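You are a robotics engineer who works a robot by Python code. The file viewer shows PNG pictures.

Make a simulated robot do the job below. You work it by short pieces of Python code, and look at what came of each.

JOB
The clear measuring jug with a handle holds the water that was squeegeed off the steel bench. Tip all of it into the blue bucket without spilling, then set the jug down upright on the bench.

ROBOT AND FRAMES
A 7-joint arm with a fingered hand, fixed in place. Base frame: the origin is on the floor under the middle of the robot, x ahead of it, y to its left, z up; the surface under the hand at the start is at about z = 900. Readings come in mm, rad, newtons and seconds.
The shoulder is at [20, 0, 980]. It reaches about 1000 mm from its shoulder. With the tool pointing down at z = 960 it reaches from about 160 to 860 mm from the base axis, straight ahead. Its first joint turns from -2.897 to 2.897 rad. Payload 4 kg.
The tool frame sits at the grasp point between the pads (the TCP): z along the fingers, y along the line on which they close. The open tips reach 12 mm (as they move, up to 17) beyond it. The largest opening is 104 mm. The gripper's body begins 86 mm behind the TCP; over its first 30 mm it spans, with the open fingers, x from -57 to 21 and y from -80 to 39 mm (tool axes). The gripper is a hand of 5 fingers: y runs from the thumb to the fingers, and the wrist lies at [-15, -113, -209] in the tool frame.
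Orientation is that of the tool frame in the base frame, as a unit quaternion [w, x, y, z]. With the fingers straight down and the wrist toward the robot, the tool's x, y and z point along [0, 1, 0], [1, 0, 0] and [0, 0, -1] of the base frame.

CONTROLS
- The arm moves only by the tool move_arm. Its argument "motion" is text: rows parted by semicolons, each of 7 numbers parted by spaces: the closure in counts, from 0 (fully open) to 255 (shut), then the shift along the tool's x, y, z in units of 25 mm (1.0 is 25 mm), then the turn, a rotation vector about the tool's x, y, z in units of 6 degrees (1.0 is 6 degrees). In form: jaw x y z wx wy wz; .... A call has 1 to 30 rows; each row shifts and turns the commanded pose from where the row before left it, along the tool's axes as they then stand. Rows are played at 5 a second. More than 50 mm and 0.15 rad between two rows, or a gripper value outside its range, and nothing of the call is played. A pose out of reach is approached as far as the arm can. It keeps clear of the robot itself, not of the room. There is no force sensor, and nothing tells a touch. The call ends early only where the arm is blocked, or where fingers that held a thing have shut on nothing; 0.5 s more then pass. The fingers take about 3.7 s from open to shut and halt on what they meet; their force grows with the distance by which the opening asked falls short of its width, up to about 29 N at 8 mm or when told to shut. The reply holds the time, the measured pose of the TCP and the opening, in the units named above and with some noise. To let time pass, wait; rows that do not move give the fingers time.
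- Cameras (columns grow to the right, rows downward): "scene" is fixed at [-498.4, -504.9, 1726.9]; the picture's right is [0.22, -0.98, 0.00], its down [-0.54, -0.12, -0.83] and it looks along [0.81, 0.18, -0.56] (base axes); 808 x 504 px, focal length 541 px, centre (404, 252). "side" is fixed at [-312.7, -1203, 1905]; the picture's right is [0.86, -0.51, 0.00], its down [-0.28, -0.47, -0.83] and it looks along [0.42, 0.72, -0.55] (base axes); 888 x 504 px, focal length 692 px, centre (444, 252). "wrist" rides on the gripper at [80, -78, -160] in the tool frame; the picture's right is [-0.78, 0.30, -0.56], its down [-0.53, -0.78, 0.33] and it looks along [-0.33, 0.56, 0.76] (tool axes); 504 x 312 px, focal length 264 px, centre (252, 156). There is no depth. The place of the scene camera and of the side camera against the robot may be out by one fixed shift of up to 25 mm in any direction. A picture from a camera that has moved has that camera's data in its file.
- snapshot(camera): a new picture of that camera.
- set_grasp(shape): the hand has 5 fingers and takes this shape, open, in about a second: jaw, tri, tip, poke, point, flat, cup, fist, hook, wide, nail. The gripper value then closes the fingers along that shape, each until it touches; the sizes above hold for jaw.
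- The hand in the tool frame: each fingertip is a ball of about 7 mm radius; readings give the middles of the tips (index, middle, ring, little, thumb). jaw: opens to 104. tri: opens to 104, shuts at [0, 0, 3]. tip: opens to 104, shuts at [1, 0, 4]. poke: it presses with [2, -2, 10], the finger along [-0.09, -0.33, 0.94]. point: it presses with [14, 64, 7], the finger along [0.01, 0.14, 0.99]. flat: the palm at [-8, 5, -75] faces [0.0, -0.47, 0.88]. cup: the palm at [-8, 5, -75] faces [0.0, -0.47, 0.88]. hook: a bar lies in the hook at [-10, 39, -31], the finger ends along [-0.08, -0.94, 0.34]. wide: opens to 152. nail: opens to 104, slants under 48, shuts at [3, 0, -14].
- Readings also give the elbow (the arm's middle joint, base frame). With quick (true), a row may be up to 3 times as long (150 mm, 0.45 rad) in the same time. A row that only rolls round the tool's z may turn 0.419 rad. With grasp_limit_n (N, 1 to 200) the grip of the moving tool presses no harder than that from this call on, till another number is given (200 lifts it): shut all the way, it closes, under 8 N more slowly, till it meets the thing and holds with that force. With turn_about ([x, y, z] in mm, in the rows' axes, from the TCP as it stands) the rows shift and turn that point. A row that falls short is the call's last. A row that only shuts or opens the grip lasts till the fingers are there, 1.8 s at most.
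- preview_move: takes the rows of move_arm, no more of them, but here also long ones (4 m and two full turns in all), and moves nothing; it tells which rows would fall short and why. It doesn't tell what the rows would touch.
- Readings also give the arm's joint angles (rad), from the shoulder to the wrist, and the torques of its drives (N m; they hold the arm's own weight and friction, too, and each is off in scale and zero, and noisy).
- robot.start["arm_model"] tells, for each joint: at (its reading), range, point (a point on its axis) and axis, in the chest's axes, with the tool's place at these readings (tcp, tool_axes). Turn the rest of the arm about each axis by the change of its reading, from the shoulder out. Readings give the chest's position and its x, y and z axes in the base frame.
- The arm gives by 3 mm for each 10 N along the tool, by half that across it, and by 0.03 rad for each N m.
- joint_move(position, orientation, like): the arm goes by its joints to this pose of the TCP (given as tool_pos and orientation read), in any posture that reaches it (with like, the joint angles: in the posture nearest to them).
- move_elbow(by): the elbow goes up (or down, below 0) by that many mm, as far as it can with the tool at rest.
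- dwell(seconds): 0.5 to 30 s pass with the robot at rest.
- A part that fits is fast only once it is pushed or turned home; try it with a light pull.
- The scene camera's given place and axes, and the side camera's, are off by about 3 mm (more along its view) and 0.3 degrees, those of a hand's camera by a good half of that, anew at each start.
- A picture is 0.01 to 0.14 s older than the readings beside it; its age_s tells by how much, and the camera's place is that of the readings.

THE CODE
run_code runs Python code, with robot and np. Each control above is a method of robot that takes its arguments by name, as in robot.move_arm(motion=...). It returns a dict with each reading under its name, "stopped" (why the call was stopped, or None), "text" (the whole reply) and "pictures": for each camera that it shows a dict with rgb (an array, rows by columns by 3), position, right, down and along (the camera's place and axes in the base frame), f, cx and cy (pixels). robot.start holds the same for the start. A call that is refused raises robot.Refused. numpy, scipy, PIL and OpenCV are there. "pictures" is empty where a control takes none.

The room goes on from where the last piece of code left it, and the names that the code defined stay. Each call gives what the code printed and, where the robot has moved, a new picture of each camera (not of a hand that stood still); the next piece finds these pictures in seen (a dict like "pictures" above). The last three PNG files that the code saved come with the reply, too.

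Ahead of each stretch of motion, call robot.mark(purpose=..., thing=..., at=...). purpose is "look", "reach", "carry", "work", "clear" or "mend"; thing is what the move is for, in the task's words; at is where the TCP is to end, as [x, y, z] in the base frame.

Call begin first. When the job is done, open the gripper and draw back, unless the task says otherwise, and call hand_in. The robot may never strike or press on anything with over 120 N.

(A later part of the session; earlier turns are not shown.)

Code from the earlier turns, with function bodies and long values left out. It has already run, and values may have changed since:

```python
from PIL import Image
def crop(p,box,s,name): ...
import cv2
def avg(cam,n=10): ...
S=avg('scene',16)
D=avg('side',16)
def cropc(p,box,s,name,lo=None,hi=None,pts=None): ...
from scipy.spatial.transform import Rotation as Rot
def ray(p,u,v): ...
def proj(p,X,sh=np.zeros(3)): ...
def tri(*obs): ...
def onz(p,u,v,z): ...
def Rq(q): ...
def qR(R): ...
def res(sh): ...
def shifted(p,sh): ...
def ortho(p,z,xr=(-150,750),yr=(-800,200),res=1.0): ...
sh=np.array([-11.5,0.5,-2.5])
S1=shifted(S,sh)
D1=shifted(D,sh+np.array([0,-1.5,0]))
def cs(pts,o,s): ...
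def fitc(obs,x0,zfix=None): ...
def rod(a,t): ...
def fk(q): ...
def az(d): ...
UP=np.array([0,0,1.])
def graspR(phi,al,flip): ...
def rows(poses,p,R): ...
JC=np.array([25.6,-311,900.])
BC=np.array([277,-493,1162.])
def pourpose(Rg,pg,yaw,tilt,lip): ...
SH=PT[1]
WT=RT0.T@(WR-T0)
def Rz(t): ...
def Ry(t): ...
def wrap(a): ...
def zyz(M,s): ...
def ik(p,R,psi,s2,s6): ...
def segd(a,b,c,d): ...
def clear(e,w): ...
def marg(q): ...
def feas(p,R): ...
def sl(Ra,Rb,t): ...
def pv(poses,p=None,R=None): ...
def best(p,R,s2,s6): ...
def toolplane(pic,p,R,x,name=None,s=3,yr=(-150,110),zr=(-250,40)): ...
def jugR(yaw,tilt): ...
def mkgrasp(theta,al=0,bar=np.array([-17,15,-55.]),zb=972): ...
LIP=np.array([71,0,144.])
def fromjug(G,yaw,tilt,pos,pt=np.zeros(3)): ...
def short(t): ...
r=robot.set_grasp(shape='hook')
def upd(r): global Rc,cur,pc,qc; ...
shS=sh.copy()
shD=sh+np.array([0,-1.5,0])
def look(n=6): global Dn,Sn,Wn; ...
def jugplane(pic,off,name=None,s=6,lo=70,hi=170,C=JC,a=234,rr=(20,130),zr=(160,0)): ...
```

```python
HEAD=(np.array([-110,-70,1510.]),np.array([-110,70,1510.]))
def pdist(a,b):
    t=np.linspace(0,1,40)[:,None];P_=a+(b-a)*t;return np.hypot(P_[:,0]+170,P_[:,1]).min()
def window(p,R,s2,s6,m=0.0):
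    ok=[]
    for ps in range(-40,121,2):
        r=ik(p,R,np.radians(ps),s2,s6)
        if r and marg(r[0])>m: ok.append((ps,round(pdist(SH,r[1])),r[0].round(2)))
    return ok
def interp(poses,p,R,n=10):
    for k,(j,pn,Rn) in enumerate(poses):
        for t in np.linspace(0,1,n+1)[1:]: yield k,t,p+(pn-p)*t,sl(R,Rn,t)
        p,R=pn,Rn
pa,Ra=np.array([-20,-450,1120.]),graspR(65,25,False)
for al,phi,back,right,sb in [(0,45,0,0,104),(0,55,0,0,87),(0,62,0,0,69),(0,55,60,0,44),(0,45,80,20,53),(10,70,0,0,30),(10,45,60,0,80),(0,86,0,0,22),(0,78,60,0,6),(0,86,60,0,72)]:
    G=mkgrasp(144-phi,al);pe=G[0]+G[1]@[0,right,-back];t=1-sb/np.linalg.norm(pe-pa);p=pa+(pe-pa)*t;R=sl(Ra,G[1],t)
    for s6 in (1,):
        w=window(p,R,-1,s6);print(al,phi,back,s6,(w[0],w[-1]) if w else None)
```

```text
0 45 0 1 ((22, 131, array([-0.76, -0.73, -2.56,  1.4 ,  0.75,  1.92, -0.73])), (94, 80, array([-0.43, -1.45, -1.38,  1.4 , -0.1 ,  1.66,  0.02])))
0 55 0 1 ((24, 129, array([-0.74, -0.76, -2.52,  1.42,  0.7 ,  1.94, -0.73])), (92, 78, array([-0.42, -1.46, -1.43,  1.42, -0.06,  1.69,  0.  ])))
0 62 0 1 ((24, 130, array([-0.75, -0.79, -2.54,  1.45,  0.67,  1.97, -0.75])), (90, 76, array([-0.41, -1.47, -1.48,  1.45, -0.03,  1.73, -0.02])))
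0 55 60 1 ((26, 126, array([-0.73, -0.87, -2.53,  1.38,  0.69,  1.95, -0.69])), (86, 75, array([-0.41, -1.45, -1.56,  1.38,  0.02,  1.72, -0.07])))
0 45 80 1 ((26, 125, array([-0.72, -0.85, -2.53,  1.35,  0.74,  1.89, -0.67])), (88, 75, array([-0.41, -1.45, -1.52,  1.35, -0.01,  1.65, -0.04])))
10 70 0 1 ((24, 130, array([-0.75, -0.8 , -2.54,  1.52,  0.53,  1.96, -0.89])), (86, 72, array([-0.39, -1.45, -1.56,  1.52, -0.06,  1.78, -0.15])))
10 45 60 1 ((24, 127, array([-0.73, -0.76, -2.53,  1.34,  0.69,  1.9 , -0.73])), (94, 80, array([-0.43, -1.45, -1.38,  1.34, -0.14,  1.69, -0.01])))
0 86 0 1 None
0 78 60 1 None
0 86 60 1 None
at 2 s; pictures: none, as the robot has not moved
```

```python
HB=JC-az(54)*95.5
def hpose(theta,by,bz,al=0,ztcp=998):
    Rg=graspR(144-theta,al,False);return np.array([HB[0],HB[1],ztcp-20])-Rg@np.array([-20,by,bz]),Rg
def pvc(poses): return short(pv(poses,pc,Rc))
vias={'direct':[([130,-400,1260],70,60),([-20,-470,1120],50,25)],
 'arc1':[([260,-330,1250],70,75),([90,-490,1230],55,50),([-20,-480,1100],45,20)],
 'arc2':[([320,-320,1250],70,80),([130,-520,1240],55,55),([-10,-500,1110],45,22)],
 'arc3':[([380,-300,1250],70,85),([170,-560,1250],55,60),([0,-520,1120],45,25)]}
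for k,v in vias.items():
    way=[(0,np.array(p,float),graspR(f,a,False)) for p,f,a in v]
    print(k,[(np.round(p+R@WT),round(np.linalg.norm(p+R@WT-[20,0,1360]))) for _,p,R in way])
    for th in (90,100,110,120,130):
        print('  ',th,[pvc(way+[(0,*hpose(th,-8,20,al)),(0,*hpose(th,-3,-48,al)),(0,*hpose(th,22,-44,al))]) for al in (0,-6)])
```

```text
direct [(array([ -17., -472., 1434.]), 479), (array([-233., -547., 1195.]), 625)]
   90 ['r4:body:62.0', 'r4:body:56.0']
   100 ['r3:body:86.0', 'r3:body:86.0']
   110 ['r3:body:103.0', 'r3:body:104.0']
   120 ['r3:body:113.0', 'r3:body:114.0']
   130 ['r3:body:12.0', 'r3:body:12.0']
arc1 [(array([ 130., -356., 1448.]), 383), (array([ -87., -544., 1381.]), 555), (array([-243., -542., 1157.]), 636)]
   90 ['r5:body:56.0', 'r5:body:54.0']
   100 ['ok', 'r4:body:85.0']
   110 ['r4:body:102.0', 'r4:body:104.0']
   120 ['r4:body:111.0', 'r4:body:112.0']
   130 ['r4:body:117.0', 'r4:body:118.0']
arc2 [(array([ 196., -329., 1453.]), 385), (array([ -39., -563., 1403.]), 568), (array([-231., -561., 1174.]), 642)]
   90 ['r5:body:62.0', 'r5:body:44.0']
   100 ['r4:body:79.0', 'r4:body:78.0']
   110 ['ok', 'r4:body:102.0']
   120 ['r4:body:114.0', 'r4:body:117.0']
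   130 ['r4:body:124.0', 'r4:body:125.0']
arc3 [(array([ 262., -292., 1457.]), 392), (array([  10., -591., 1424.]), 595), (array([-219., -578., 1195.]), 647)]
   90 ['r5:body:64.0', 'r5:body:44.0']
   100 ['r4:body:71.0', 'r4:body:70.0']
   110 ['r4:body:97.0', 'r4:body:98.0']
   120 ['r4:body:116.0', 'r4:body:118.0']
   130 ['r4:body:129.0', 'r4:body:129.0']
at 2 s; pictures: scene, wrist, side
```

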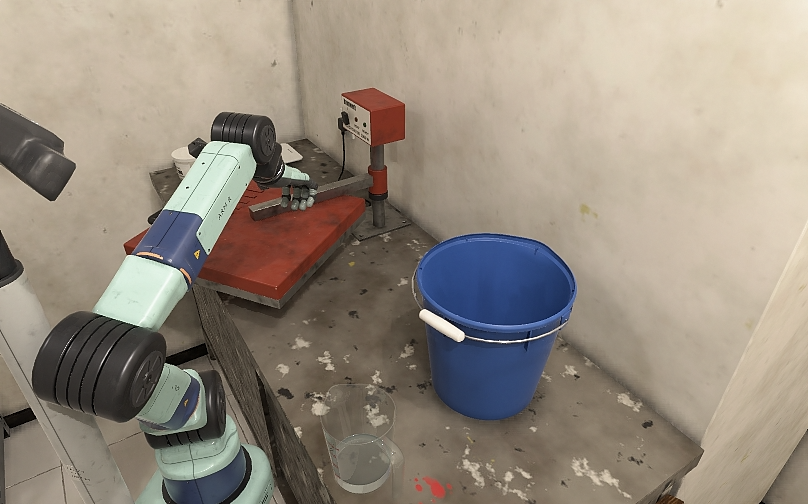

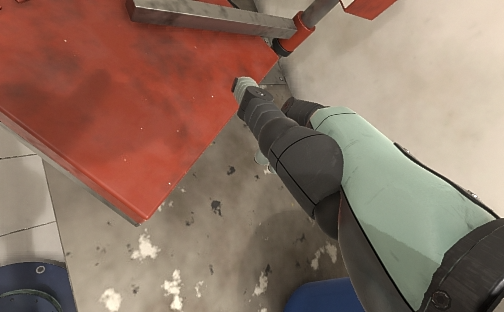

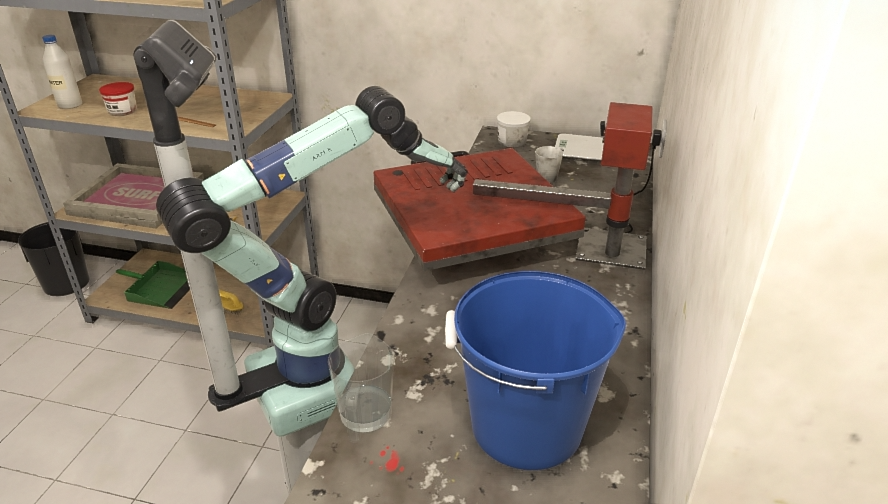

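```python
def jac(q):
    p,R,pts,axs=fk(q);return p,R,np.vstack([np.cross(axs,p-pts).T/1000,axs.T]),pts
def dls(q,poses,n=20):
    q=q.copy();p,R,_,_=fk(q);out=[]
    for k,t,pn,Rn in interp(poses,p,R,n):
        for it in range(4):
            p,R,J,pts=jac(q);e=np.r_[(pn-p)/1000,Rot.from_matrix(Rn@R.T).as_rotvec()]
            dq=J.T@np.linalg.solve(J@J.T+1e-6*np.eye(6),e);q+=dq
            d=pdist(SH,fk(q)[2][3])
            if d<79:
                N=np.linalg.svd(J)[2][-1];g=(pdist(SH,fk(q+N*0.01)[2][3])-d)/0.01
                if abs(g)>1: q+=N*np.clip((79-d)/g,-.1,.1)
        out.append(q.copy())
    return np.array(out)
def jpath(qa,qb,n=11):
    pa=fk(qa)[0];pb=fk(qb)[0]
    for t in np.linspace(0,1,n):
        q=qa+(qb-qa)*t;p,R,pts,_=fk(q);u=(pb-pa)/np.linalg.norm(pb-pa);d=p-pa
        print('   ',round(t,1),p.round(0),'dev',round(np.linalg.norm(d-u*np.clip(d@u,0,np.linalg.norm(pb-pa)))),'el',pts[3].round(0),'pole',round(pdist(SH,pts[3])),'z',R[:,2].round(2))
V2=(np.array([-40,-450,1090.]),graspR(38,18,False))
print([w for w in window(*V2,1,1)][::3])
for v in [([260,-330,1250],70,75),([280,-280,1230],70,80)]:
    Q=dls(qc,[(0,np.array(v[0],float),graspR(v[1],v[2],False))]);print(v,Q[-1].round(2),fk(Q[-1])[2][3].round(0))
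    jpath(Q[-1],ik(*V2,np.radians(12),1,1)[0])
```

```text
[(-6, 173, array([ 1.99,  0.62, -0.18,  1.37,  1.17,  1.99, -0.79])), (0, 163, array([ 2.11,  0.61, -0.  ,  1.37,  1.1 ,  1.93, -0.76])), (6, 151, array([ 2.22,  0.62,  0.18,  1.37,  1.03,  1.87, -0.72])), (12, 137, array([ 2.33,  0.63,  0.35,  1.37,  0.96,  1.82, -0.69])), (18, 123, array([ 2.43,  0.66,  0.51,  1.37,  0.89,  1.76, -0.65])), (24, 110, array([ 2.52,  0.7 ,  0.66,  1.37,  0.82,  1.71, -0.6 ])), (30, 98, array([ 2.6 ,  0.74,  0.79,  1.37,  0.74,  1.67, -0.55])), (36, 88, array([ 2.66,  0.79,  0.92,  1.37,  0.66,  1.62, -0.5 ])), (42, 79, array([ 2.71,  0.85,  1.04,  1.37,  0.58,  1.59, -0.45])), (48, 72, array([ 2.75,  0.9 ,  1.14,  1.37,  0.5 ,  1.55, -0.39])), (54, 67, array([ 2.78,  0.97,  1.24,  1.37,  0.42,  1.52, -0.33])), (60, 63, array([ 2.8 ,  1.03,  1.33,  1.37,  0.33,  1.5 , -0.27])), (66, 60, array([ 2.82,  1.09,  1.42,  1.37,  0.25,  1.48, -0.21])), (72, 59, array([ 2.83,  1.16,  1.51,  1.37,  0.16,  1.47, -0.14])), (78, 59, array([ 2.83,  1.23,  1.59,  1.37,  0.07,  1.46, -0.08])), (84, 59, array([ 2.82,  1.29,  1.67,  1.37, -0.02,  1.46, -0.01])), (90, 61, array([ 2.81,  1.36,  1.75,  1.37, -0.1 ,  1.46,  0.06])), (96, 64, array([ 2.8 ,  1.42,  1.83,  1.37, -0.19,  1.47,  0.12])), (102, 67, array([ 2.78,  1.49,  1.91,  1.37, -0.28,  1.48,  0.19])), (108, 71, array([ 2.76,  1.55,  1.98,  1.37, -0.37,  1.51,  0.25])), (114, 77, array([ 2.73,  1.61,  2.07,  1.37, -0.45,  1.53,  0.31])), (120, 83, array([ 2.69,  1.67,  2.15,  1.37, -0.53,  1.56,  0.37]))]
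([260, -330, 1250], 70, 75) [-0.69 -0.58 -1.2   1.33 -0.17  1.42 -0.2 ] [-139. -133. 1299.]
    0.0 [ 260. -330. 1250.] dev 0 el [-139. -133. 1299.] pole 122 z [ 0.09  0.24 -0.97]
    0.1 [ 231. -305. 1280.] dev 49 el [-135.  -64. 1322.] pole 73 z [ 0.07  0.18 -0.98]
    0.2 [ 224. -286. 1288.] dev 68 el [-104.  -11. 1339.] pole 67 z [ 0.02  0.16 -0.99]
    0.3 [ 228. -283. 1275.] dev 62 el [ -59.   17. 1352.] pole 113 z [-0.05  0.19 -0.98]
    0.4 [ 233. -298. 1248.] dev 40 el [ -11.   17. 1359.] pole 160 z [-0.09  0.28 -0.96]
    0.5 [ 227. -327. 1211.] dev 26 el [  27.   -8. 1360.] pole 190 z [-0.09  0.41 -0.91]
    0.6 [ 205. -363. 1172.] dev 43 el [  44.  -51. 1356.] pole 190 z [-0.01  0.54 -0.84]
    0.7 [ 167. -398. 1136.] dev 59 el [  35. -100. 1347.] pole 190 z [ 0.13  0.66 -0.74]
    0.8 [ 113. -427. 1109.] dev 61 el [  -3. -143. 1332.] pole 188 z [ 0.32  0.72 -0.62]
    0.9 [  44. -446. 1093.] dev 42 el [ -63. -167. 1312.] pole 170 z [ 0.54  0.69 -0.47]
    1.0 [ -40. -450. 1090.] dev 0 el [-135. -162. 1287.] pole 137 z [ 0.75  0.59 -0.31]
([280, -280, 1230], 70, 80) [-0.53 -0.54 -1.    1.51 -0.2   1.3  -0.14] [-147.  -98. 1307.]
    0.0 [ 280. -280. 1230.] dev 0 el [-147.  -98. 1307.] pole 96 z [ 0.06  0.16 -0.98]
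    0.1 [ 259. -270. 1244.] dev 27 el [-130.  -37. 1328.] pole 55 z [ 0.01  0.14 -0.99]
    0.2 [ 251. -266. 1242.] dev 31 el [ -93.    5. 1343.] pole 77 z [-0.05  0.15 -0.99]
    0.3 [ 250. -275. 1226.] dev 19 el [ -46.   23. 1354.] pole 126 z [-0.11  0.22 -0.97]
    0.4 [ 246. -296. 1201.] dev 14 el [-1.00e+00  1.50e+01  1.36e+03] pole 169 z [-0.13  0.33 -0.94]
    0.5 [ 233. -326. 1170.] dev 38 el [  31.  -14. 1360.] pole 190 z [-0.1   0.46 -0.88]
    0.6 [ 208. -361. 1140.] dev 60 el [  43.  -58. 1355.] pole 190 z [-0.01  0.59 -0.81]
    0.7 [ 168. -394. 1114.] dev 72 el [  30. -105. 1345.] pole 190 z [ 0.15  0.69 -0.71]
    0.8 [ 114. -424. 1096.] dev 68 el [  -8. -145. 1331.] pole 187 z [ 0.34  0.73 -0.59]
    0.9 [  45. -444. 1088.] dev 45 el [ -66. -167. 1311.] pole 169 z [ 0.55  0.7  -0.46]
    1.0 [ -40. -450. 1090.] dev 0 el [-135. -162. 1287.] pole 137 z [ 0.75  0.59 -0.31]
at 2 s; pictures: none, as the robot has not moved
```

```python
tail=[(0,np.array([100,-500,1235.]),graspR(55,50,False)),(0,*V2),(0,*hpose(107,-8,20)),(0,*hpose(107,-3,-48)),(0,*hpose(107,22,-44))]
for x,y in [(380,-250),(420,-250),(460,-250),(500,-250),(420,-340),(460,-340),(500,-340),(540,-300)]:
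    w1=[(0,np.array([x,y,1215.]),graspR(85,88,False))]
    Q=dls(qc,w1+tail,10)
    print(x,y,Q[9].round(2),Q[19].round(2),Q[-1].round(2),pvc(w1+tail))
```

```text
380 -250 [-0.83 -0.34 -1.25  1.44 -0.05  1.21 -0.4 ] [-0.87 -0.83 -1.68  0.84 -0.01  1.7  -0.22] [-0.43 -0.78 -2.45  1.83  0.83  1.63 -0.78] r3:body:31.0
420 -250 [-1.11 -0.22 -1.59  1.37  0.08  1.19 -0.46] [-0.89 -0.76 -1.86  0.84  0.15  1.71 -0.29] [-0.43 -0.78 -2.45  1.83  0.83  1.63 -0.78] r3:body:42.0
460 -250 [-1.5  -0.25 -1.91  1.28  0.04  1.18 -0.4 ] [-0.95 -0.67 -2.11  0.84  0.34  1.73 -0.38] [-0.43 -0.78 -2.45  1.83  0.83  1.63 -0.78] r3:body:29.0
500 -250 [-1.73 -0.35 -2.    1.18 -0.11  1.19 -0.29] [-0.94 -0.68 -2.09  0.84  0.32  1.73 -0.38] [-0.43 -0.78 -2.45  1.83  0.83  1.63 -0.78] ok
420 -340 [-1.39 -0.45 -1.78  1.17 -0.16  1.27 -0.44] [-0.89 -0.76 -1.84  0.84  0.13  1.71 -0.28] [-0.43 -0.78 -2.45  1.83  0.83  1.63 -0.78] r3:body:42.0
460 -340 [-1.6  -0.48 -1.92  1.08 -0.19  1.27 -0.41] [-0.9  -0.73 -1.92  0.84  0.19  1.71 -0.31] [-0.43 -0.78 -2.45  1.83  0.83  1.63 -0.78] r3:body:28.0
500 -340 [-1.79 -0.53 -2.04  0.96 -0.23  1.29 -0.37] [-0.92 -0.71 -1.99  0.84  0.25  1.72 -0.34] [-0.43 -0.78 -2.45  1.83  0.83  1.63 -0.78] r3:body:31.0
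540 -300 [-1.92 -0.55 -2.03  0.95 -0.31  1.27 -0.26] [-0.91 -0.73 -1.93  0.84  0.2   1.71 -0.32] [-0.43 -0.78 -2.45  1.83  0.83  1.63 -0.78] ok
at 2 s; pictures: scene, wrist, side
```

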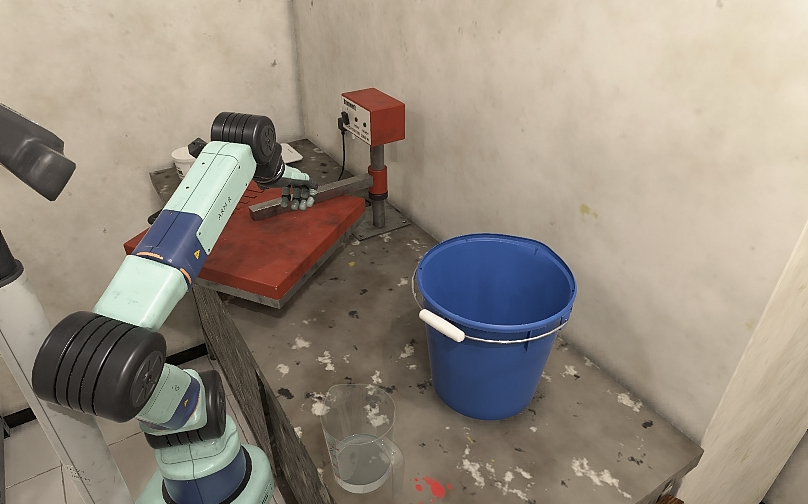

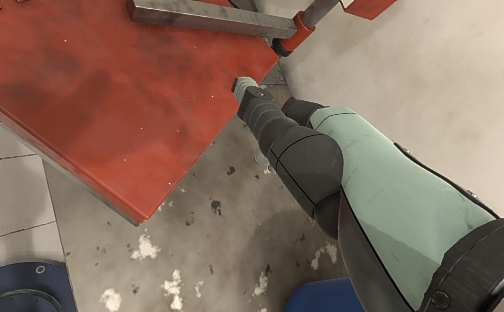

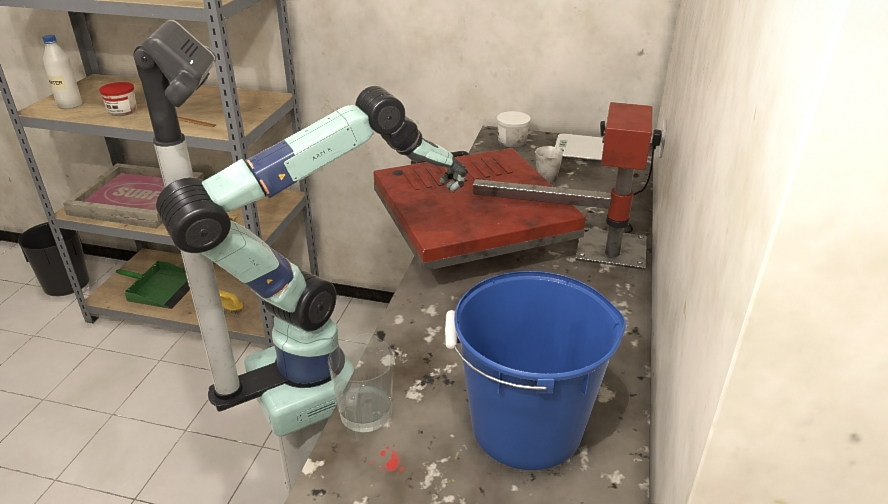

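```python
V15=(np.array([20,-430,1190.]),graspR(42,38,False))
print([w for w in window(*V15,1,1)][:24:3])
qb=ik(*V15,np.radians(6),1,1)[0]
def jchk(qa,qb):
    pm=1e9;bm=1e9
    for t in np.linspace(0,1,41):
        p,R,pts,_=fk(qa+(qb-qa)*t);pm=min(pm,pdist(SH,pts[3]))
        for h in ([-10,60,-15],[-47,45,-35],[-47,25,-28],[49,49,-42],[-10,39,-9],[-50,-30,-110]):
            X=p+R@h;bm=min(bm,np.hypot(np.hypot(*(X-BC)[:2])-142,X[2]-1160)-16)
    return round(pm),round(bm)
for x,y,z in [(320,-250,1215),(340,-220,1215),(340,-260,1215),(360,-200,1215),(360,-240,1215),(380,-200,1215),(380,-240,1215),(330,-300,1215)]:
    Q=dls(qc,[(0,np.array([x,y,z*1.]),graspR(88,86,False))],10)
    print(x,y,Q[-1].round(2),jchk(Q[-1],qb))
```

```text
[(-14, 190, array([ 1.58,  0.38, -0.57,  1.31,  1.17,  1.99, -0.79])), (-8, 187, array([ 1.74,  0.36, -0.34,  1.31,  1.1 ,  1.94, -0.76])), (-2, 178, array([ 1.93,  0.34, -0.09,  1.31,  1.02,  1.88, -0.72])), (4, 163, array([ 2.12,  0.34,  0.17,  1.31,  0.95,  1.83, -0.69])), (10, 143, array([ 2.29,  0.36,  0.42,  1.31,  0.88,  1.78, -0.65])), (16, 123, array([ 2.44,  0.4 ,  0.64,  1.31,  0.8 ,  1.73, -0.6 ])), (22, 105, array([ 2.56,  0.44,  0.83,  1.31,  0.73,  1.68, -0.56])), (28, 91, array([ 2.64,  0.49,  0.99,  1.31,  0.65,  1.64, -0.51]))]
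320 -250 [-0.71 -0.52 -1.06  1.51 -0.17  1.29 -0.37] (62, 3)
340 -220 [-0.69 -0.47 -1.    1.54 -0.14  1.26 -0.33] (72, -2)
340 -260 [-0.79 -0.47 -1.16  1.47 -0.13  1.28 -0.41] (79, 3)
360 -200 [-0.69 -0.42 -0.99  1.54 -0.1   1.23 -0.31] (85, -5)
360 -240 [-0.8  -0.42 -1.16  1.47 -0.09  1.25 -0.39] (92, -1)
380 -200 [-0.74 -0.36 -1.07  1.51 -0.05  1.21 -0.34] (102, -7)
380 -240 [-0.87 -0.36 -1.26  1.44 -0.04  1.23 -0.41] (109, -2)
330 -300 [-0.88 -0.51 -1.28  1.39 -0.16  1.32 -0.46] (76, 9)
at 2 s; pictures: none, as the robot has not moved
```

```python
for x,y,z in [(375,-240,1240),(385,-250,1255)]:
    Q=dls(qc,[(0,np.array([x,y,z*1.]),graspR(85,84,False))],10)
    for pe,f,a in [([20,-430,1230],42,45),([-20,-420,1220],42,40),([-30,-420,1200],42,35),([-30,-430,1170],40,30)]:
        V=(np.array(pe,float),graspR(f,a,False));qb=ik(*V,np.radians(4),1,1)[0]
        print(x,y,z,pe,Q[-1].round(2),qb.round(2),jchk(Q[-1],qb))
```

```text
375 -240 1240 [20, -430, 1230] [-0.86 -0.34 -1.26  1.37 -0.01  1.29 -0.36] [ 2.11  0.3   0.18  1.21  0.91  1.84 -0.65] (112, 46)
375 -240 1240 [-20, -420, 1220] [-0.86 -0.34 -1.26  1.37 -0.01  1.29 -0.36] [ 2.18  0.35  0.16  1.21  0.94  1.93 -0.67] (113, 35)
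375 -240 1240 [-30, -420, 1200] [-0.86 -0.34 -1.26  1.37 -0.01  1.29 -0.36] [ 2.19  0.4   0.15  1.24  0.97  1.95 -0.68] (115, 13)
375 -240 1240 [-30, -430, 1170] [-0.86 -0.34 -1.26  1.37 -0.01  1.29 -0.36] [ 2.19  0.44  0.15  1.3   1.    1.91 -0.69] (116, -14)
385 -250 1255 [20, -430, 1230] [-0.98 -0.31 -1.41  1.29  0.03  1.33 -0.39] [ 2.11  0.3   0.18  1.21  0.91  1.84 -0.65] (126, 49)
385 -250 1255 [-20, -420, 1220] [-0.98 -0.31 -1.41  1.29  0.03  1.33 -0.39] [ 2.18  0.35  0.16  1.21  0.94  1.93 -0.67] (127, 38)
385 -250 1255 [-30, -420, 1200] [-0.98 -0.31 -1.41  1.29  0.03  1.33 -0.39] [ 2.19  0.4   0.15  1.24  0.97  1.95 -0.68] (129, 17)
385 -250 1255 [-30, -430, 1170] [-0.98 -0.31 -1.41  1.29  0.03  1.33 -0.39] [ 2.19  0.44  0.15  1.3   1.    1.91 -0.69] (131, -13)
at 2 s; pictures: none, as the robot has not moved
```

```python
from scipy.interpolate import PchipInterpolator,CubicSpline
def smooth(way,p,R,step=35,astep=0.12,nmin=2,j0=None,ease=True):
    Ps=np.array([p]+[w[1] for w in way]);Rs=[R]+[w[2] for w in way];Js=[way[0][0] if j0 is None else j0]+[w[0] for w in way]
    qs=Rot.from_matrix(np.array(Rs)).as_quat()
    for i in range(1,len(qs)):
        if qs[i]@qs[i-1]<0: qs[i]*=-1
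    def cost(pa,Ra,pb,Rb): return max(np.linalg.norm(pb-pa)/step,Rot.from_matrix(Ra.T@Rb).magnitude()/astep,1e-6)
    s=np.r_[0,np.cumsum([cost(Ps[i],Rs[i],Ps[i+1],Rs[i+1]) for i in range(len(way))])]
    fp=PchipInterpolator(s,Ps);fq=PchipInterpolator(s,qs)
    u=np.linspace(0,s[-1],300);PP=fp(u);RR=Rot.from_quat(fq(u)).as_matrix()
    c=np.r_[0,np.cumsum([cost(PP[i],RR[i],PP[i+1],RR[i+1]) for i in range(299)])]
    n=max(nmin,int(np.ceil(c[-1]+(1.6 if ease else 0))))
    w=np.ones(n)
    if ease and n>=4: w[[0,-1]]=0.4;w[[1,-2]]=0.8
    uu=np.interp(np.cumsum(w)/w.sum()*c[-1],c,u)
    return [(int(round(np.interp(x,s,Js))),fp(x),Rot.from_quat(fq(x)).as_matrix()) for x in uu]
cmd=[pc.copy(),Rc.copy()]
def go(poses,**kw):
    t=pv(poses,cmd[0],cmd[1])
    if not t.startswith('every'): print('NOT RUN',t);return None
    r=robot.move_arm(motion=rows(poses,cmd[0],cmd[1]),**kw);upd(r)
    cmd[0]=np.array(poses[-1][1]);cmd[1]=poses[-1][2]
    print(r['text']);print('stopped',r['stopped'],'rows',len(poses),'err',(pc-cmd[0]).round(1),np.degrees(Rot.from_matrix(Rc@cmd[1].T).as_rotvec()).round(2));return r
robot.mark(purpose='reach',thing='measuring jug',at=[-8,-344,998])
r=go(smooth([(0,np.array([375,-240,1245.]),graspR(85,84,False))],*cmd,step=42))
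V15=(np.array([0,-425,1228.]),graspR(42,43,False));qb=ik(*V15,np.radians(4),1,1)[0]
print(qb.round(2),jchk(qc,qb));jpath(qc,qb)
```

```text
time: 3.4
tool_pos: [375.5, -241.5, 1244.1]
orientation: [-0.037, 0.735, 0.676, 0.038]
width: 39.7
shape: hook
fingertips: [[7.5, 32.4, -16.4], [-10.2, 36.8, -10.4], [-27.1, 29.9, -16.0], [-47.5, 20.7, -31.1], [50.0, 48.2, -40.8]]
joint angles: [-0.871, -0.335, -1.279, 1.354, 0.0, 1.311, -0.368]
joint torques: [0.66, 5.17, 2.69, -10.98, 0.56, -1.27, -0.09]
elbow: [-60.9, -94.9, 1340.1]
joints allow a turn about the tool's z of: [2.269, -1.396]
chest position: [-0.0, 0.1, 980.7]
chest axes: [[1.0, 0.0, 0.0], [0.0, 1.0, 0.0], [0.0, 0.0, 1.0]]
stopped None rows 6 err [ 0.5 -1.5 -0.9] [0.09 0.17 0.22]
[ 2.14  0.32  0.17  1.2   0.92  1.89 -0.66] (115, 44)
    0.0 [ 375. -240. 1245.] dev 0 el [ -60.  -96. 1339.] pole 145 z [ 0.01  0.11 -0.99]
    0.1 [ 339. -251. 1265.] dev 22 el [ -65.  -54. 1347.] pole 118 z [ 0.01  0.1  -0.99]
    0.2 [ 313. -261. 1274.] dev 33 el [ -54.  -20. 1353.] pole 118 z [-0.01  0.12 -0.99]
    0.3 [ 293. -273. 1275.] dev 34 el [ -32.    2. 1357.] pole 138 z [-0.03  0.15 -0.99]
    0.4 [ 276. -292. 1268.] dev 28 el [  -5.    9. 1360.] pole 165 z [-0.04  0.21 -0.98]
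    0.5 [ 255. -316. 1257.] dev 24 el [1.80e+01 1.00e+00 1.36e+03] pole 188 z [-0.02  0.29 -0.96]
    0.6 [ 227. -346. 1245.] dev 30 el [  34.  -19. 1360.] pole 190 z [ 0.03  0.38 -0.93]
    0.7 [ 188. -376. 1233.] dev 39 el [  36.  -45. 1357.] pole 190 z [ 0.11  0.46 -0.88]
    0.8 [ 137. -402. 1226.] dev 41 el [  22.  -73. 1353.] pole 190 z [ 0.24  0.51 -0.83]
    0.9 [  74. -420. 1224.] dev 29 el [  -6.  -94. 1348.] pole 183 z [ 0.38  0.53 -0.76]
    1.0 [   0. -425. 1228.] dev 0 el [ -46. -102. 1341.] pole 160 z [ 0.54  0.49 -0.68]
at 3 s; pictures: scene, wrist, side
```

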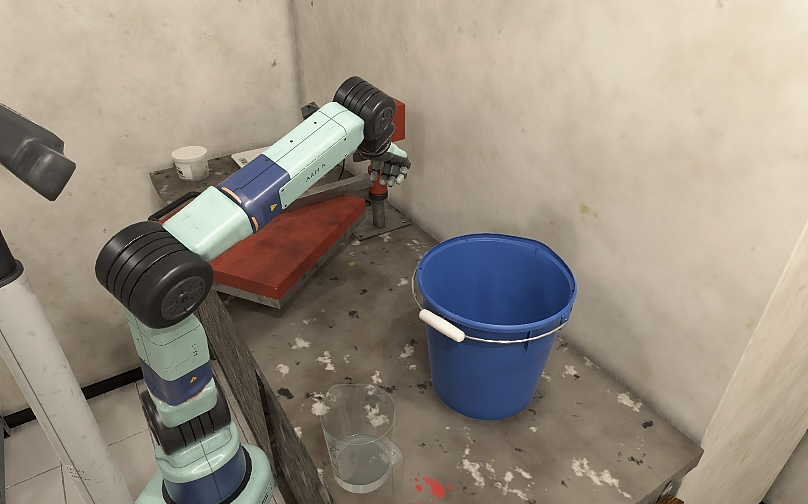

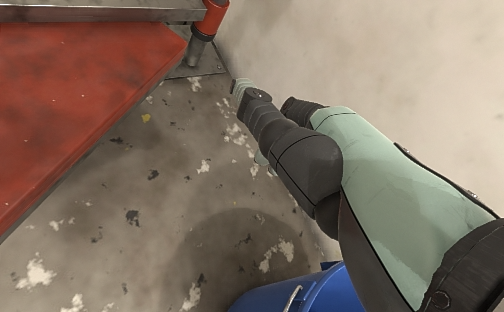

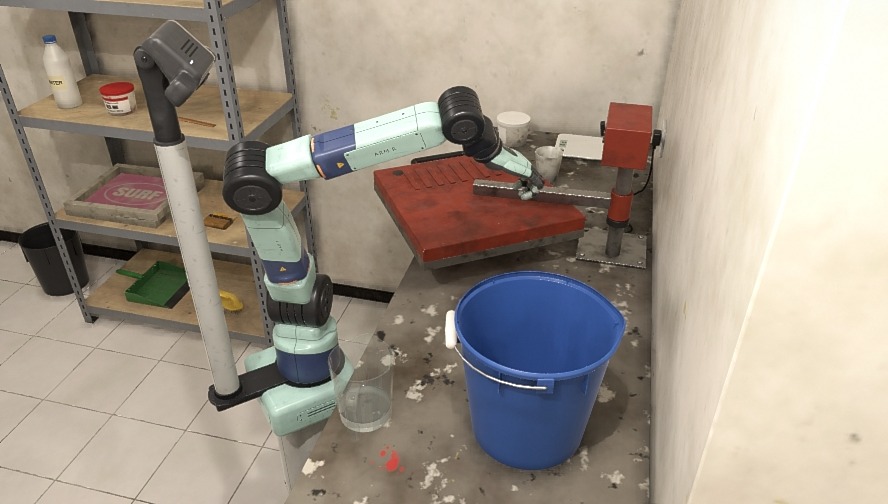

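```python
r=robot.joint_move(position=V15[0].tolist(),orientation=[float(v) for v in qR(V15[1])],like=[float(v) for v in qb]);upd(r);print(r['text'],r['stopped'])
cmd=[V15[0].copy(),V15[1].copy()]
look();Sa,Da,Wa=Sn,Dn,Wn
```

```text
time: 10.3
tool_pos: [-0.5, -424.4, 1227.7]
orientation: [-0.145, 0.857, 0.327, 0.371]
width: 39.7
shape: hook
fingertips: [[7.5, 32.4, -16.4], [-10.2, 36.8, -10.4], [-27.1, 29.9, -16.0], [-47.5, 20.7, -31.1], [50.0, 48.2, -40.8]]
joint angles: [2.105, 0.323, 0.122, 1.197, 0.935, 1.895, -0.663]
joint torques: [0.8, -15.47, 0.51, -10.77, 1.37, 0.34, -0.1]
elbow: [-43.1, -104.1, 1339.2]
chest position: [-0.0, 0.1, 980.7]
chest axes: [[1.0, 0.0, 0.0], [0.0, 1.0, 0.0], [0.0, 0.0, 1.0]] None
at 10 s; pictures: scene, wrist, side
```

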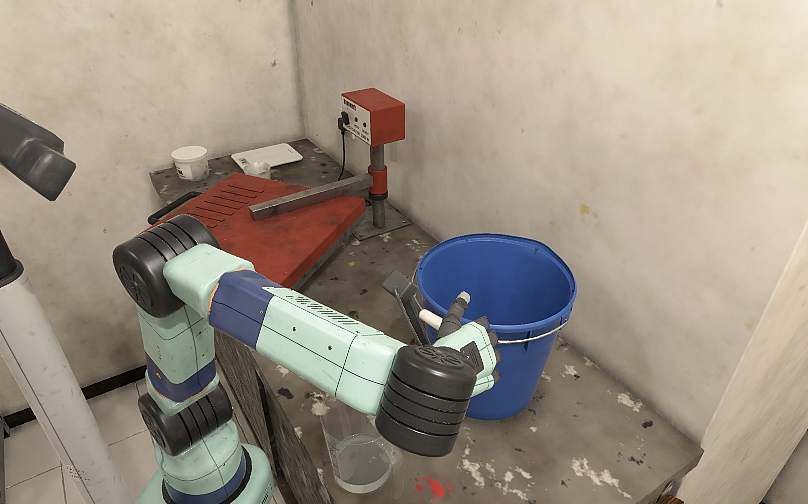

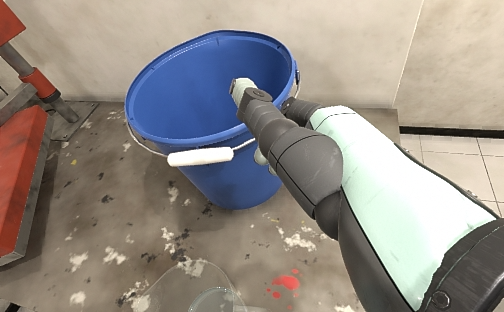

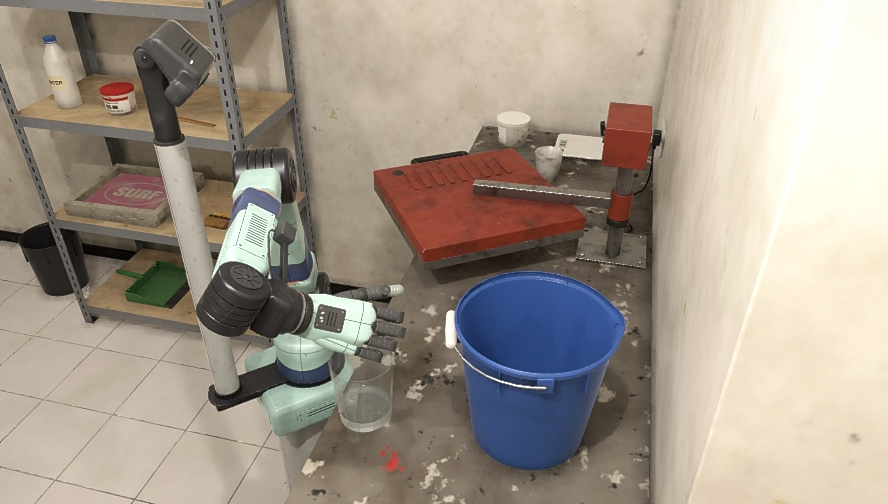

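```python
HAND={'idx':[[12,22,-80],[13,59,-46],[10,52,-23],[7.5,32.4,-16.4]],
'mid':[[-9,26,-77],[-9,65,-42],[-10,57,-16],[-10.2,36.8,-10.4]],
'ring':[[-29,23,-80],[-28,59,-46],[-28,51,-21],[-27.1,29.9,-16]],
'lit':[[-48,16,-86],[-48,48,-55],[-48,41,-35],[-47.5,20.7,-31.1]],
'th':[[8,-30,-98],[26,4,-74],[40,30,-54],[50,48.2,-40.8]]}
HP=np.concatenate([np.array(v,float) for v in HAND.values()])
def overlay(pic,box,s,name,lines,lo=None,hi=None,gam=1):
    a=pic.get('f32',pic['rgb']).astype(np.float32)[box[1]:box[3],box[0]:box[2]]
    a=cv2.resize(a,None,fx=s,fy=s,interpolation=cv2.INTER_CUBIC)
    if lo is not None: a=(a-lo)/(hi-lo)*255
    a=np.ascontiguousarray((255*(np.clip(a,0,255)/255)**gam).astype(np.uint8))
    for L,col,rad in lines:
        L=np.asarray(L);L=L[(L-pic['position'])@pic['along']>5]
        for u,v in (proj(pic,L)-box[:2])*s: cv2.circle(a,(int(round(u)),int(round(v))),rad,col,-1)
    Image.fromarray(a).save(name)
L=[(HP@Rc.T+pc,(255,0,0),3)]
overlay(Dn,(290,270,420,380),8,'a.png',L,gam=.7);overlay(Sn,(410,280,520,410),7,'b.png',L,gam=.7);overlay(Wn,(0,0,504,312),3,'c.png',L,gam=.8)
app=[(0,np.array([-45,-425,1090.]),graspR(38,18,False)),(0,*hpose(107,-8,20)),(0,*hpose(107,-3,-48)),(0,*hpose(107,22,-46))]
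print(pvc(app),dls(qc,app,5)[4::5].round(2))
for th in (60,75,90,105,120):
    G=mkgrasp(th);out=[]
    for ph in (15,25,35,45):
        yaw=ph-90+th
        way=app+[(0,hpose(107,22,-46)[0]+[0,0,60],hpose(107,22,-46)[1]),(0,*fromjug(G,yaw,12,[50,-400,1185]))]+[(0,*fromjug(G,yaw,t,BC-az(yaw)*b+[0,0,z],LIP)) for t,b,z in [(35,50,135),(60,30,100),(90,20,50),(115,10,35)]]
        out.append((ph,pvc(way)))
    print(th,out)
```

```text
ok [[ 2.21  0.57  0.1   1.44  1.04  1.91 -0.78]
 [ 2.24  0.77  0.11  1.59  1.08  1.93 -0.86]
 [ 2.22  0.66  0.12  1.82  1.08  1.85 -0.95]
 [ 2.25  0.65  0.1   1.84  1.04  1.89 -0.98]]
60 [(15, 'r9:joint 6:25.0'), (25, 'r9:joint 6:36.0'), (35, 'r9:joint 6:62.0'), (45, 'r8:joint 6:37.0')]
75 [(15, 'r10:joint 6:33.0'), (25, 'ok'), (35, 'ok'), (45, 'r7:joint 6:15.0')]
90 [(15, 'ok'), (25, 'ok'), (35, 'ok'), (45, 'r7:joint 4:43.0')]
105 [(15, 'ok'), (25, 'ok'), (35, 'r7:joint 4:6.0'), (45, 'r7:joint 4:66.0')]
120 [(15, 'ok'), (25, 'ok'), (35, 'r7:joint 4:25.0'), (45, 'r7:joint 4:80.0')]
at 10 s; pictures: scene, wrist, side, a.png, b.png, c.png
```

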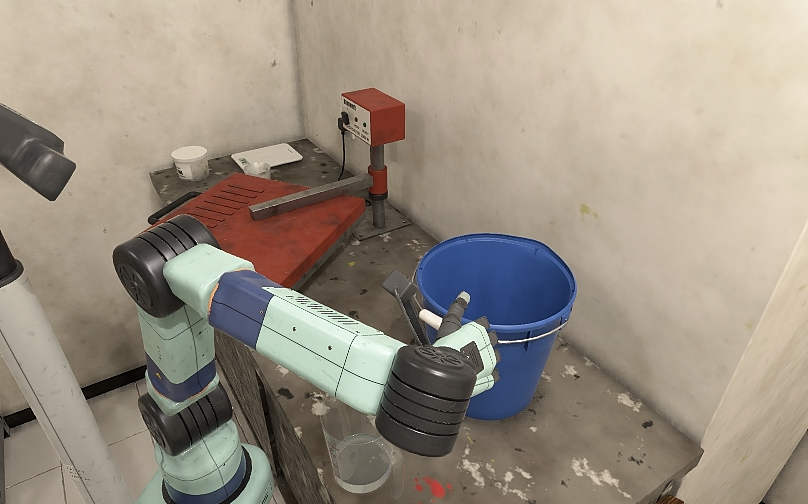

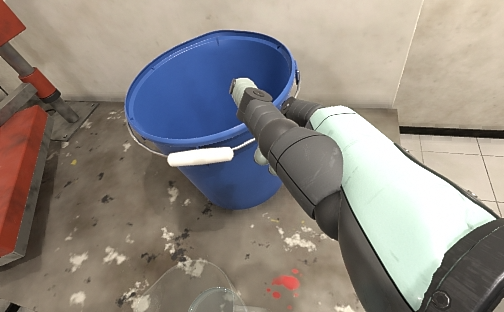

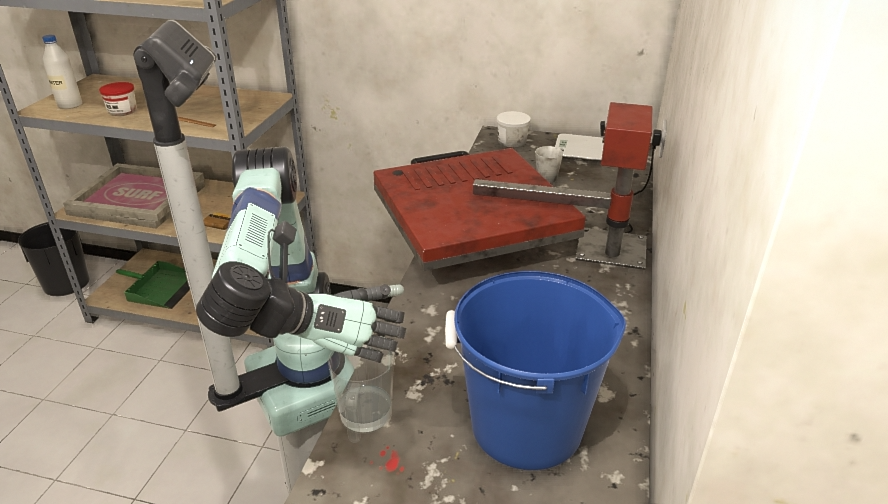

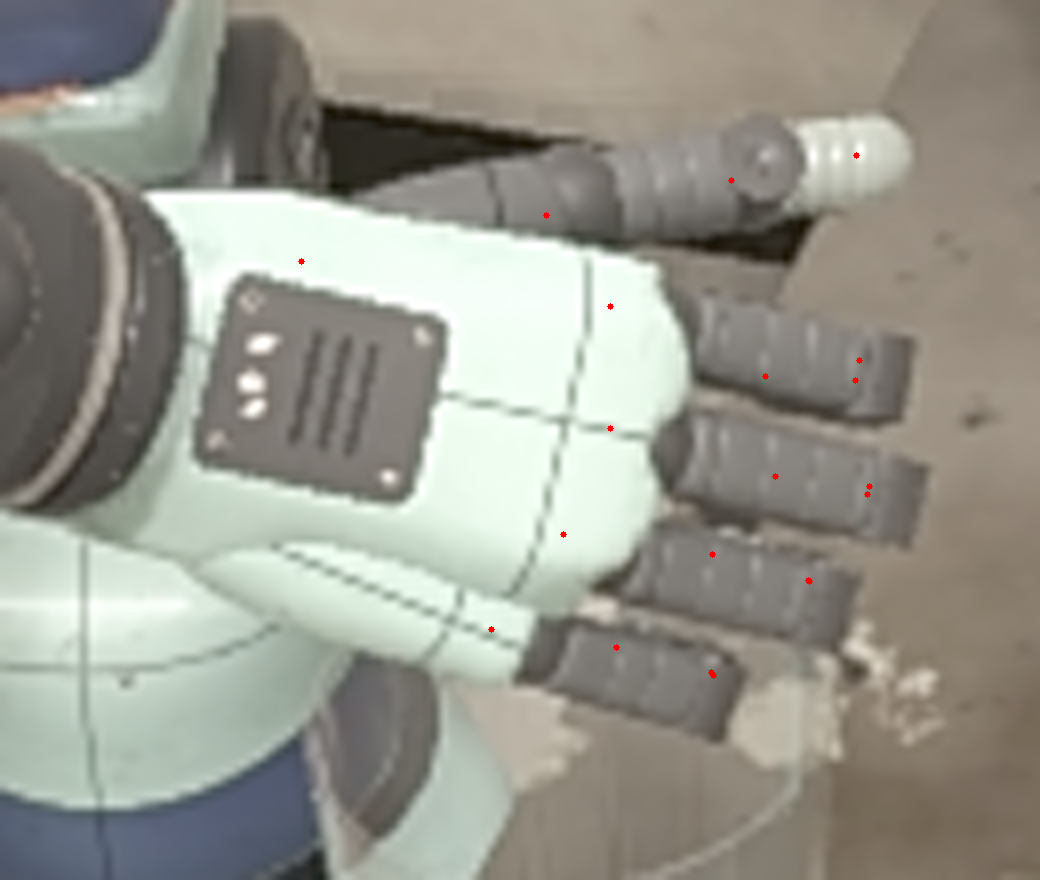

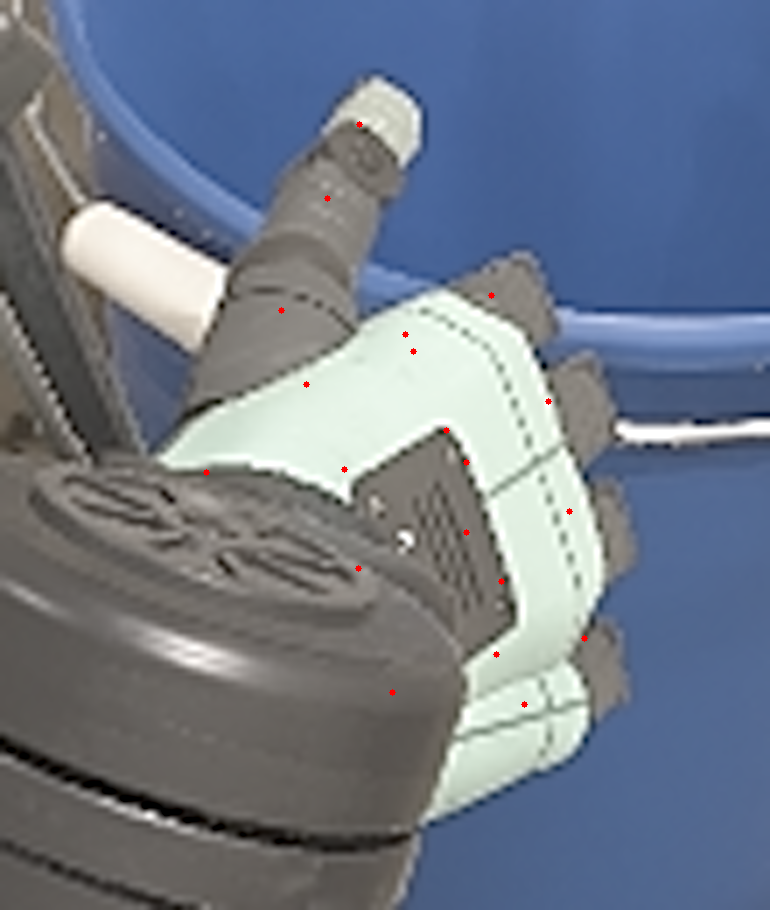

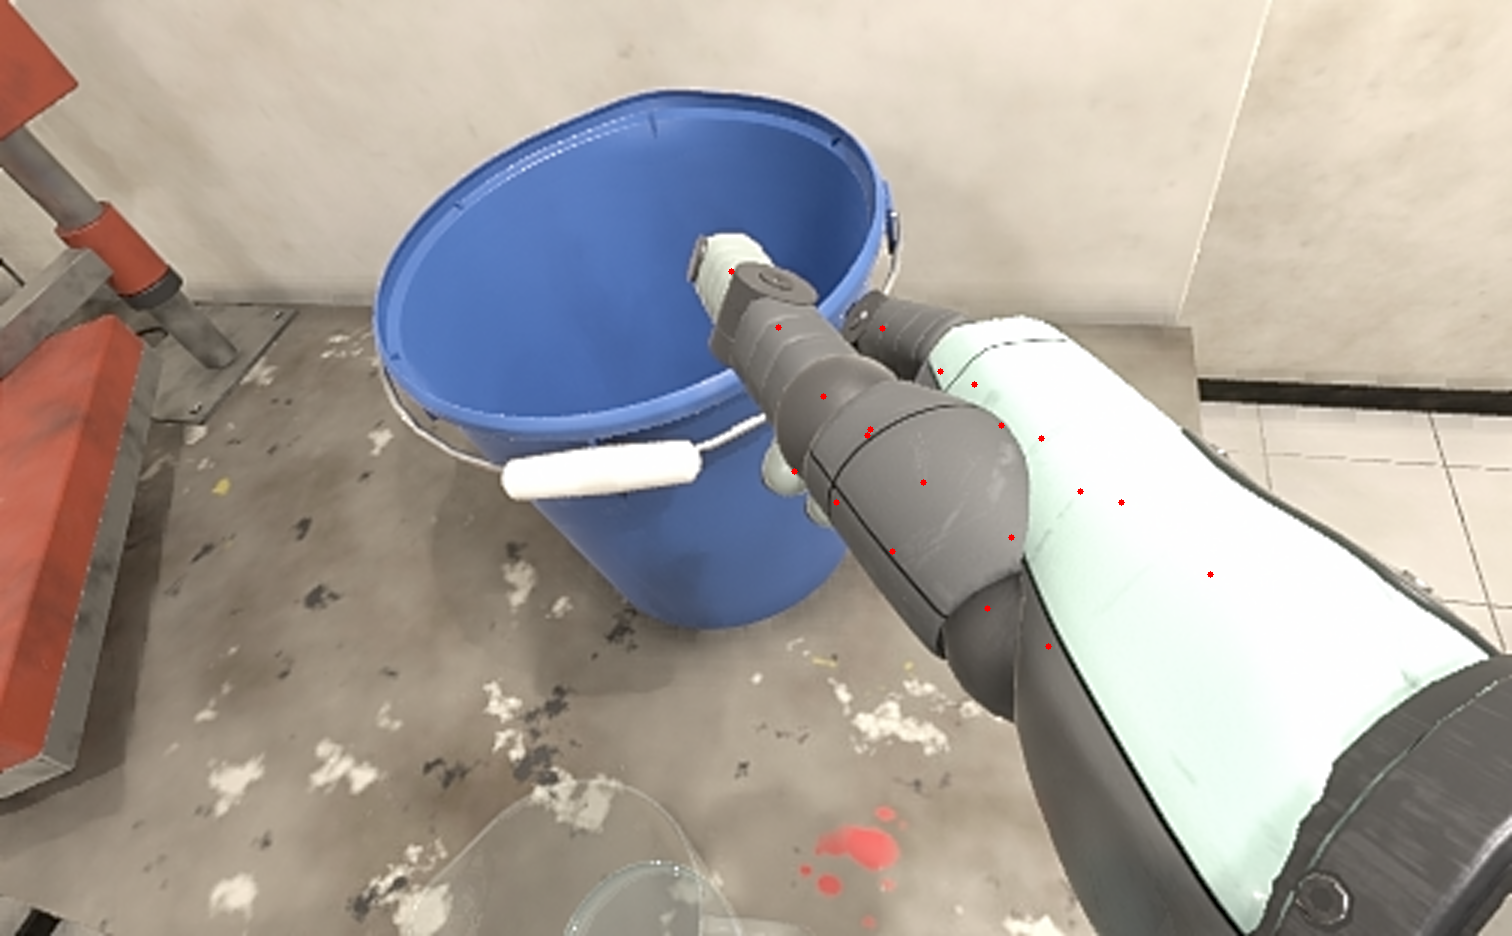

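```python
RAD={'idx':[9,8.5,7.5,7],'mid':[9,8.5,7.5,7],'ring':[9,8.5,7.5,7],'lit':[9,8,7.5,7],'th':[16,12,9,8]}
def handpts(H=None):
    H=H or HAND;P_=[];r_=[];n_=[]
    for k,v in H.items():
        v=np.array(v,float)
        for i in range(3):
            for t in np.linspace(0,1,7): P_.append(v[i]+(v[i+1]-v[i])*t);r_.append(RAD[k][i]+(RAD[k][i+1]-RAD[k][i])*t);n_.append(k+str(i))
    for x in (-48,-30,-10,12):
        for a in np.linspace(-50,15,8): P_.append([x,5+.88*a+.47*10,-83+.47*a-.88*10]);r_.append(10);n_.append('palm')
    return np.array(P_),np.array(r_),n_
def sd_jug(X):
    # X in jug frame: x to the spout, z up from base
    r=np.hypot(X[:,0],X[:,1]);z=np.clip(X[:,2],0,145);body=np.hypot(np.maximum(r-(48+z*0.078),0),X[:,2]-z)+np.minimum(r-(48+z*.078),0)*(X[:,2]==z)
    u=-X[:,0];z=X[:,2];cu,cz,cr=80.5,116.5,15
    dn=np.where((u>cu)&(z>cz),np.abs(np.hypot(u-cu,z-cz)-cr),np.minimum(np.hypot(u-95.5,z-np.clip(z,38,cz)),np.hypot(z-131.5,u-np.clip(u,55,cu))))
    h=np.hypot(np.maximum(dn-1,0),np.maximum(np.abs(X[:,1])-7,0))-4
    return body,h
def clr(p,R,Jp=None,JR=None,H=None):
    Jp=JC if Jp is None else Jp;JR=jugR(54,0) if JR is None else JR
    P_,r_,n_=handpts(H);b,h=sd_jug((P_@R.T+p-Jp)@JR);b=b-r_;h=h-r_
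    return round(b.min(),1),n_[b.argmin()],round(h.min(),1),n_[h.argmin()]
for al in (0,-6):
    for th in (90,100,110,120):
        o=[]
        for by in (14,20,26):
            c=[(min(c_[0],c_[2]),bz,c_[1],c_[3]) for bz in range(-58,-36,1) for c_ in [clr(*hpose(th,by,bz,al,996))]]
            o.append((by,)+tuple(max(c)))
        print(al,th,[(a,float(b),c,d,e) for a,b,c,d,e in o])
```

```text
0 90 [(14, 2.4, -46, 'mid2', 'lit2'), (20, 0.5, -46, 'mid2', 'lit2'), (26, -0.8, -46, 'mid2', 'lit1')]
0 100 [(14, 2.4, -47, 'mid2', 'lit2'), (20, 1.2, -47, 'mid2', 'lit2'), (26, -0.3, -48, 'mid2', 'lit1')]
0 110 [(14, 2.4, -48, 'idx2', 'lit2'), (20, 1.1, -48, 'mid2', 'th1'), (26, -0.6, -48, 'mid2', 'th1')]
0 120 [(14, 1.6, -48, 'idx2', 'lit2'), (20, 0.0, -48, 'idx2', 'th1'), (26, -1.6, -48, 'idx2', 'th1')]
-6 90 [(14, 4.2, -45, 'mid2', 'lit2'), (20, 2.4, -45, 'mid2', 'lit2'), (26, 0.1, -46, 'mid2', 'lit1')]
-6 100 [(14, 6.1, -48, 'mid2', 'lit2'), (20, 4.6, -48, 'mid2', 'lit2'), (26, 0.6, -48, 'mid2', 'lit1')]
-6 110 [(14, 6.1, -49, 'ring2', 'lit2'), (20, 4.5, -49, 'ring2', 'th1'), (26, 1.0, -49, 'mid2', 'lit1')]
-6 120 [(14, 5.2, -49, 'ring2', 'lit2'), (20, 3.5, -49, 'ring2', 'th1'), (26, 1.0, -50, 'ring2', 'th1')]
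at 10 s; pictures: none, as the robot has not moved
```

```python
TH,AL=99,-6
pre=hpose(TH,-10,2,AL,996);print(pre[0],hpose(TH,17,-48,AL,996)[0])
path=smooth([(0,np.array([-32,-412,1095.]),graspR(43,16,False)),(0,*pre)],*cmd,step=35,astep=0.11)
print([clr(p,R)[::2] for _,p,R in path])
print(pvc(path+[(0,*hpose(TH,-6,-48,AL,996)),(0,*hpose(TH,17,-48,AL,996))]),dls(qc,path,2)[-1].round(2))
robot.mark(purpose='reach',thing='measuring jug handle',at=hpose(TH,17,-48,AL,996)[0].round().tolist())
r=go(path)
def jugwire(Jp,JR):
    t=np.radians(np.arange(0,360,6));c=lambda r_,z: np.stack([r_*np.cos(t),r_*np.sin(t),np.full_like(t,z)],1)
    a=np.radians(np.arange(0,91,15));pr=[(u,131.5) for u in range(58,81,5)]+[(80.5+15*np.sin(x),116.5+15*np.cos(x)) for x in a]+[(95.5,z) for z in range(35,116,5)]
    h=np.array([[-u,s*11,z] for u,z in pr for s in(-1,1)])
    return [(np.vstack([c(59,144.6),c(48,4),[[71,0,144.6]]])@JR.T+Jp,(255,0,0),1),(h@JR.T+Jp,(0,255,0),1)]
look(8);Sb,Db,Wb=Sn,Dn,Wn
overlay(Wn,(60,60,340,312),4,'a.png',jugwire(JC,jugR(54,0)));overlay(Wn,(60,60,340,312),4,'b.png',[],50,210)
```

```text
[ -26.34714584 -398.21691283  995.68138098] [ -10.27737012 -343.96337093 1000.90780414]
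[(np.float64(182.2), np.float64(181.3)), (np.float64(160.2), np.float64(156.3)), (np.float64(134.8), np.float64(126.7)), (np.float64(112.1), np.float64(99.5)), (np.float64(93.1), np.float64(74.4)), (np.float64(78.4), np.float64(52.6)), (np.float64(70.0), np.float64(38.0)), (np.float64(67.1), np.float64(31.8)), (np.float64(64.2), np.float64(27.8)), (np.float64(62.5), np.float64(26.1))]
ok [ 2.2   0.83  0.13  1.57  1.05  2.01 -0.82]
time: 12.9
tool_pos: [-25.8, -398.6, 995.2]
orientation: [-0.284, 0.619, 0.257, 0.686]
width: 39.7
shape: hook
fingertips: [[7.5, 32.4, -16.4], [-10.2, 36.8, -10.4], [-27.1, 29.9, -16.0], [-47.5, 20.7, -31.1], [50.0, 48.2, -40.8]]
joint angles: [2.344, 0.859, 0.347, 1.566, 0.958, 1.913, -0.75]
joint torques: [0.42, -21.17, 2.59, -5.55, 1.0, 1.35, -0.2]
elbow: [-181.6, -207.4, 1227.0]
joints allow a turn about the tool's z of: [1.571, -1.92]
chest position: [-0.0, 0.1, 980.7]
chest axes: [[1.0, 0.0, 0.0], [0.0, 1.0, 0.0], [0.0, 0.0, 1.0]]
stopped None rows 10 err [ 0.5 -0.4 -0.5] [-0.14  0.06  0.03]
at 13 s; pictures: scene, wrist, side, a.png, b.png
```

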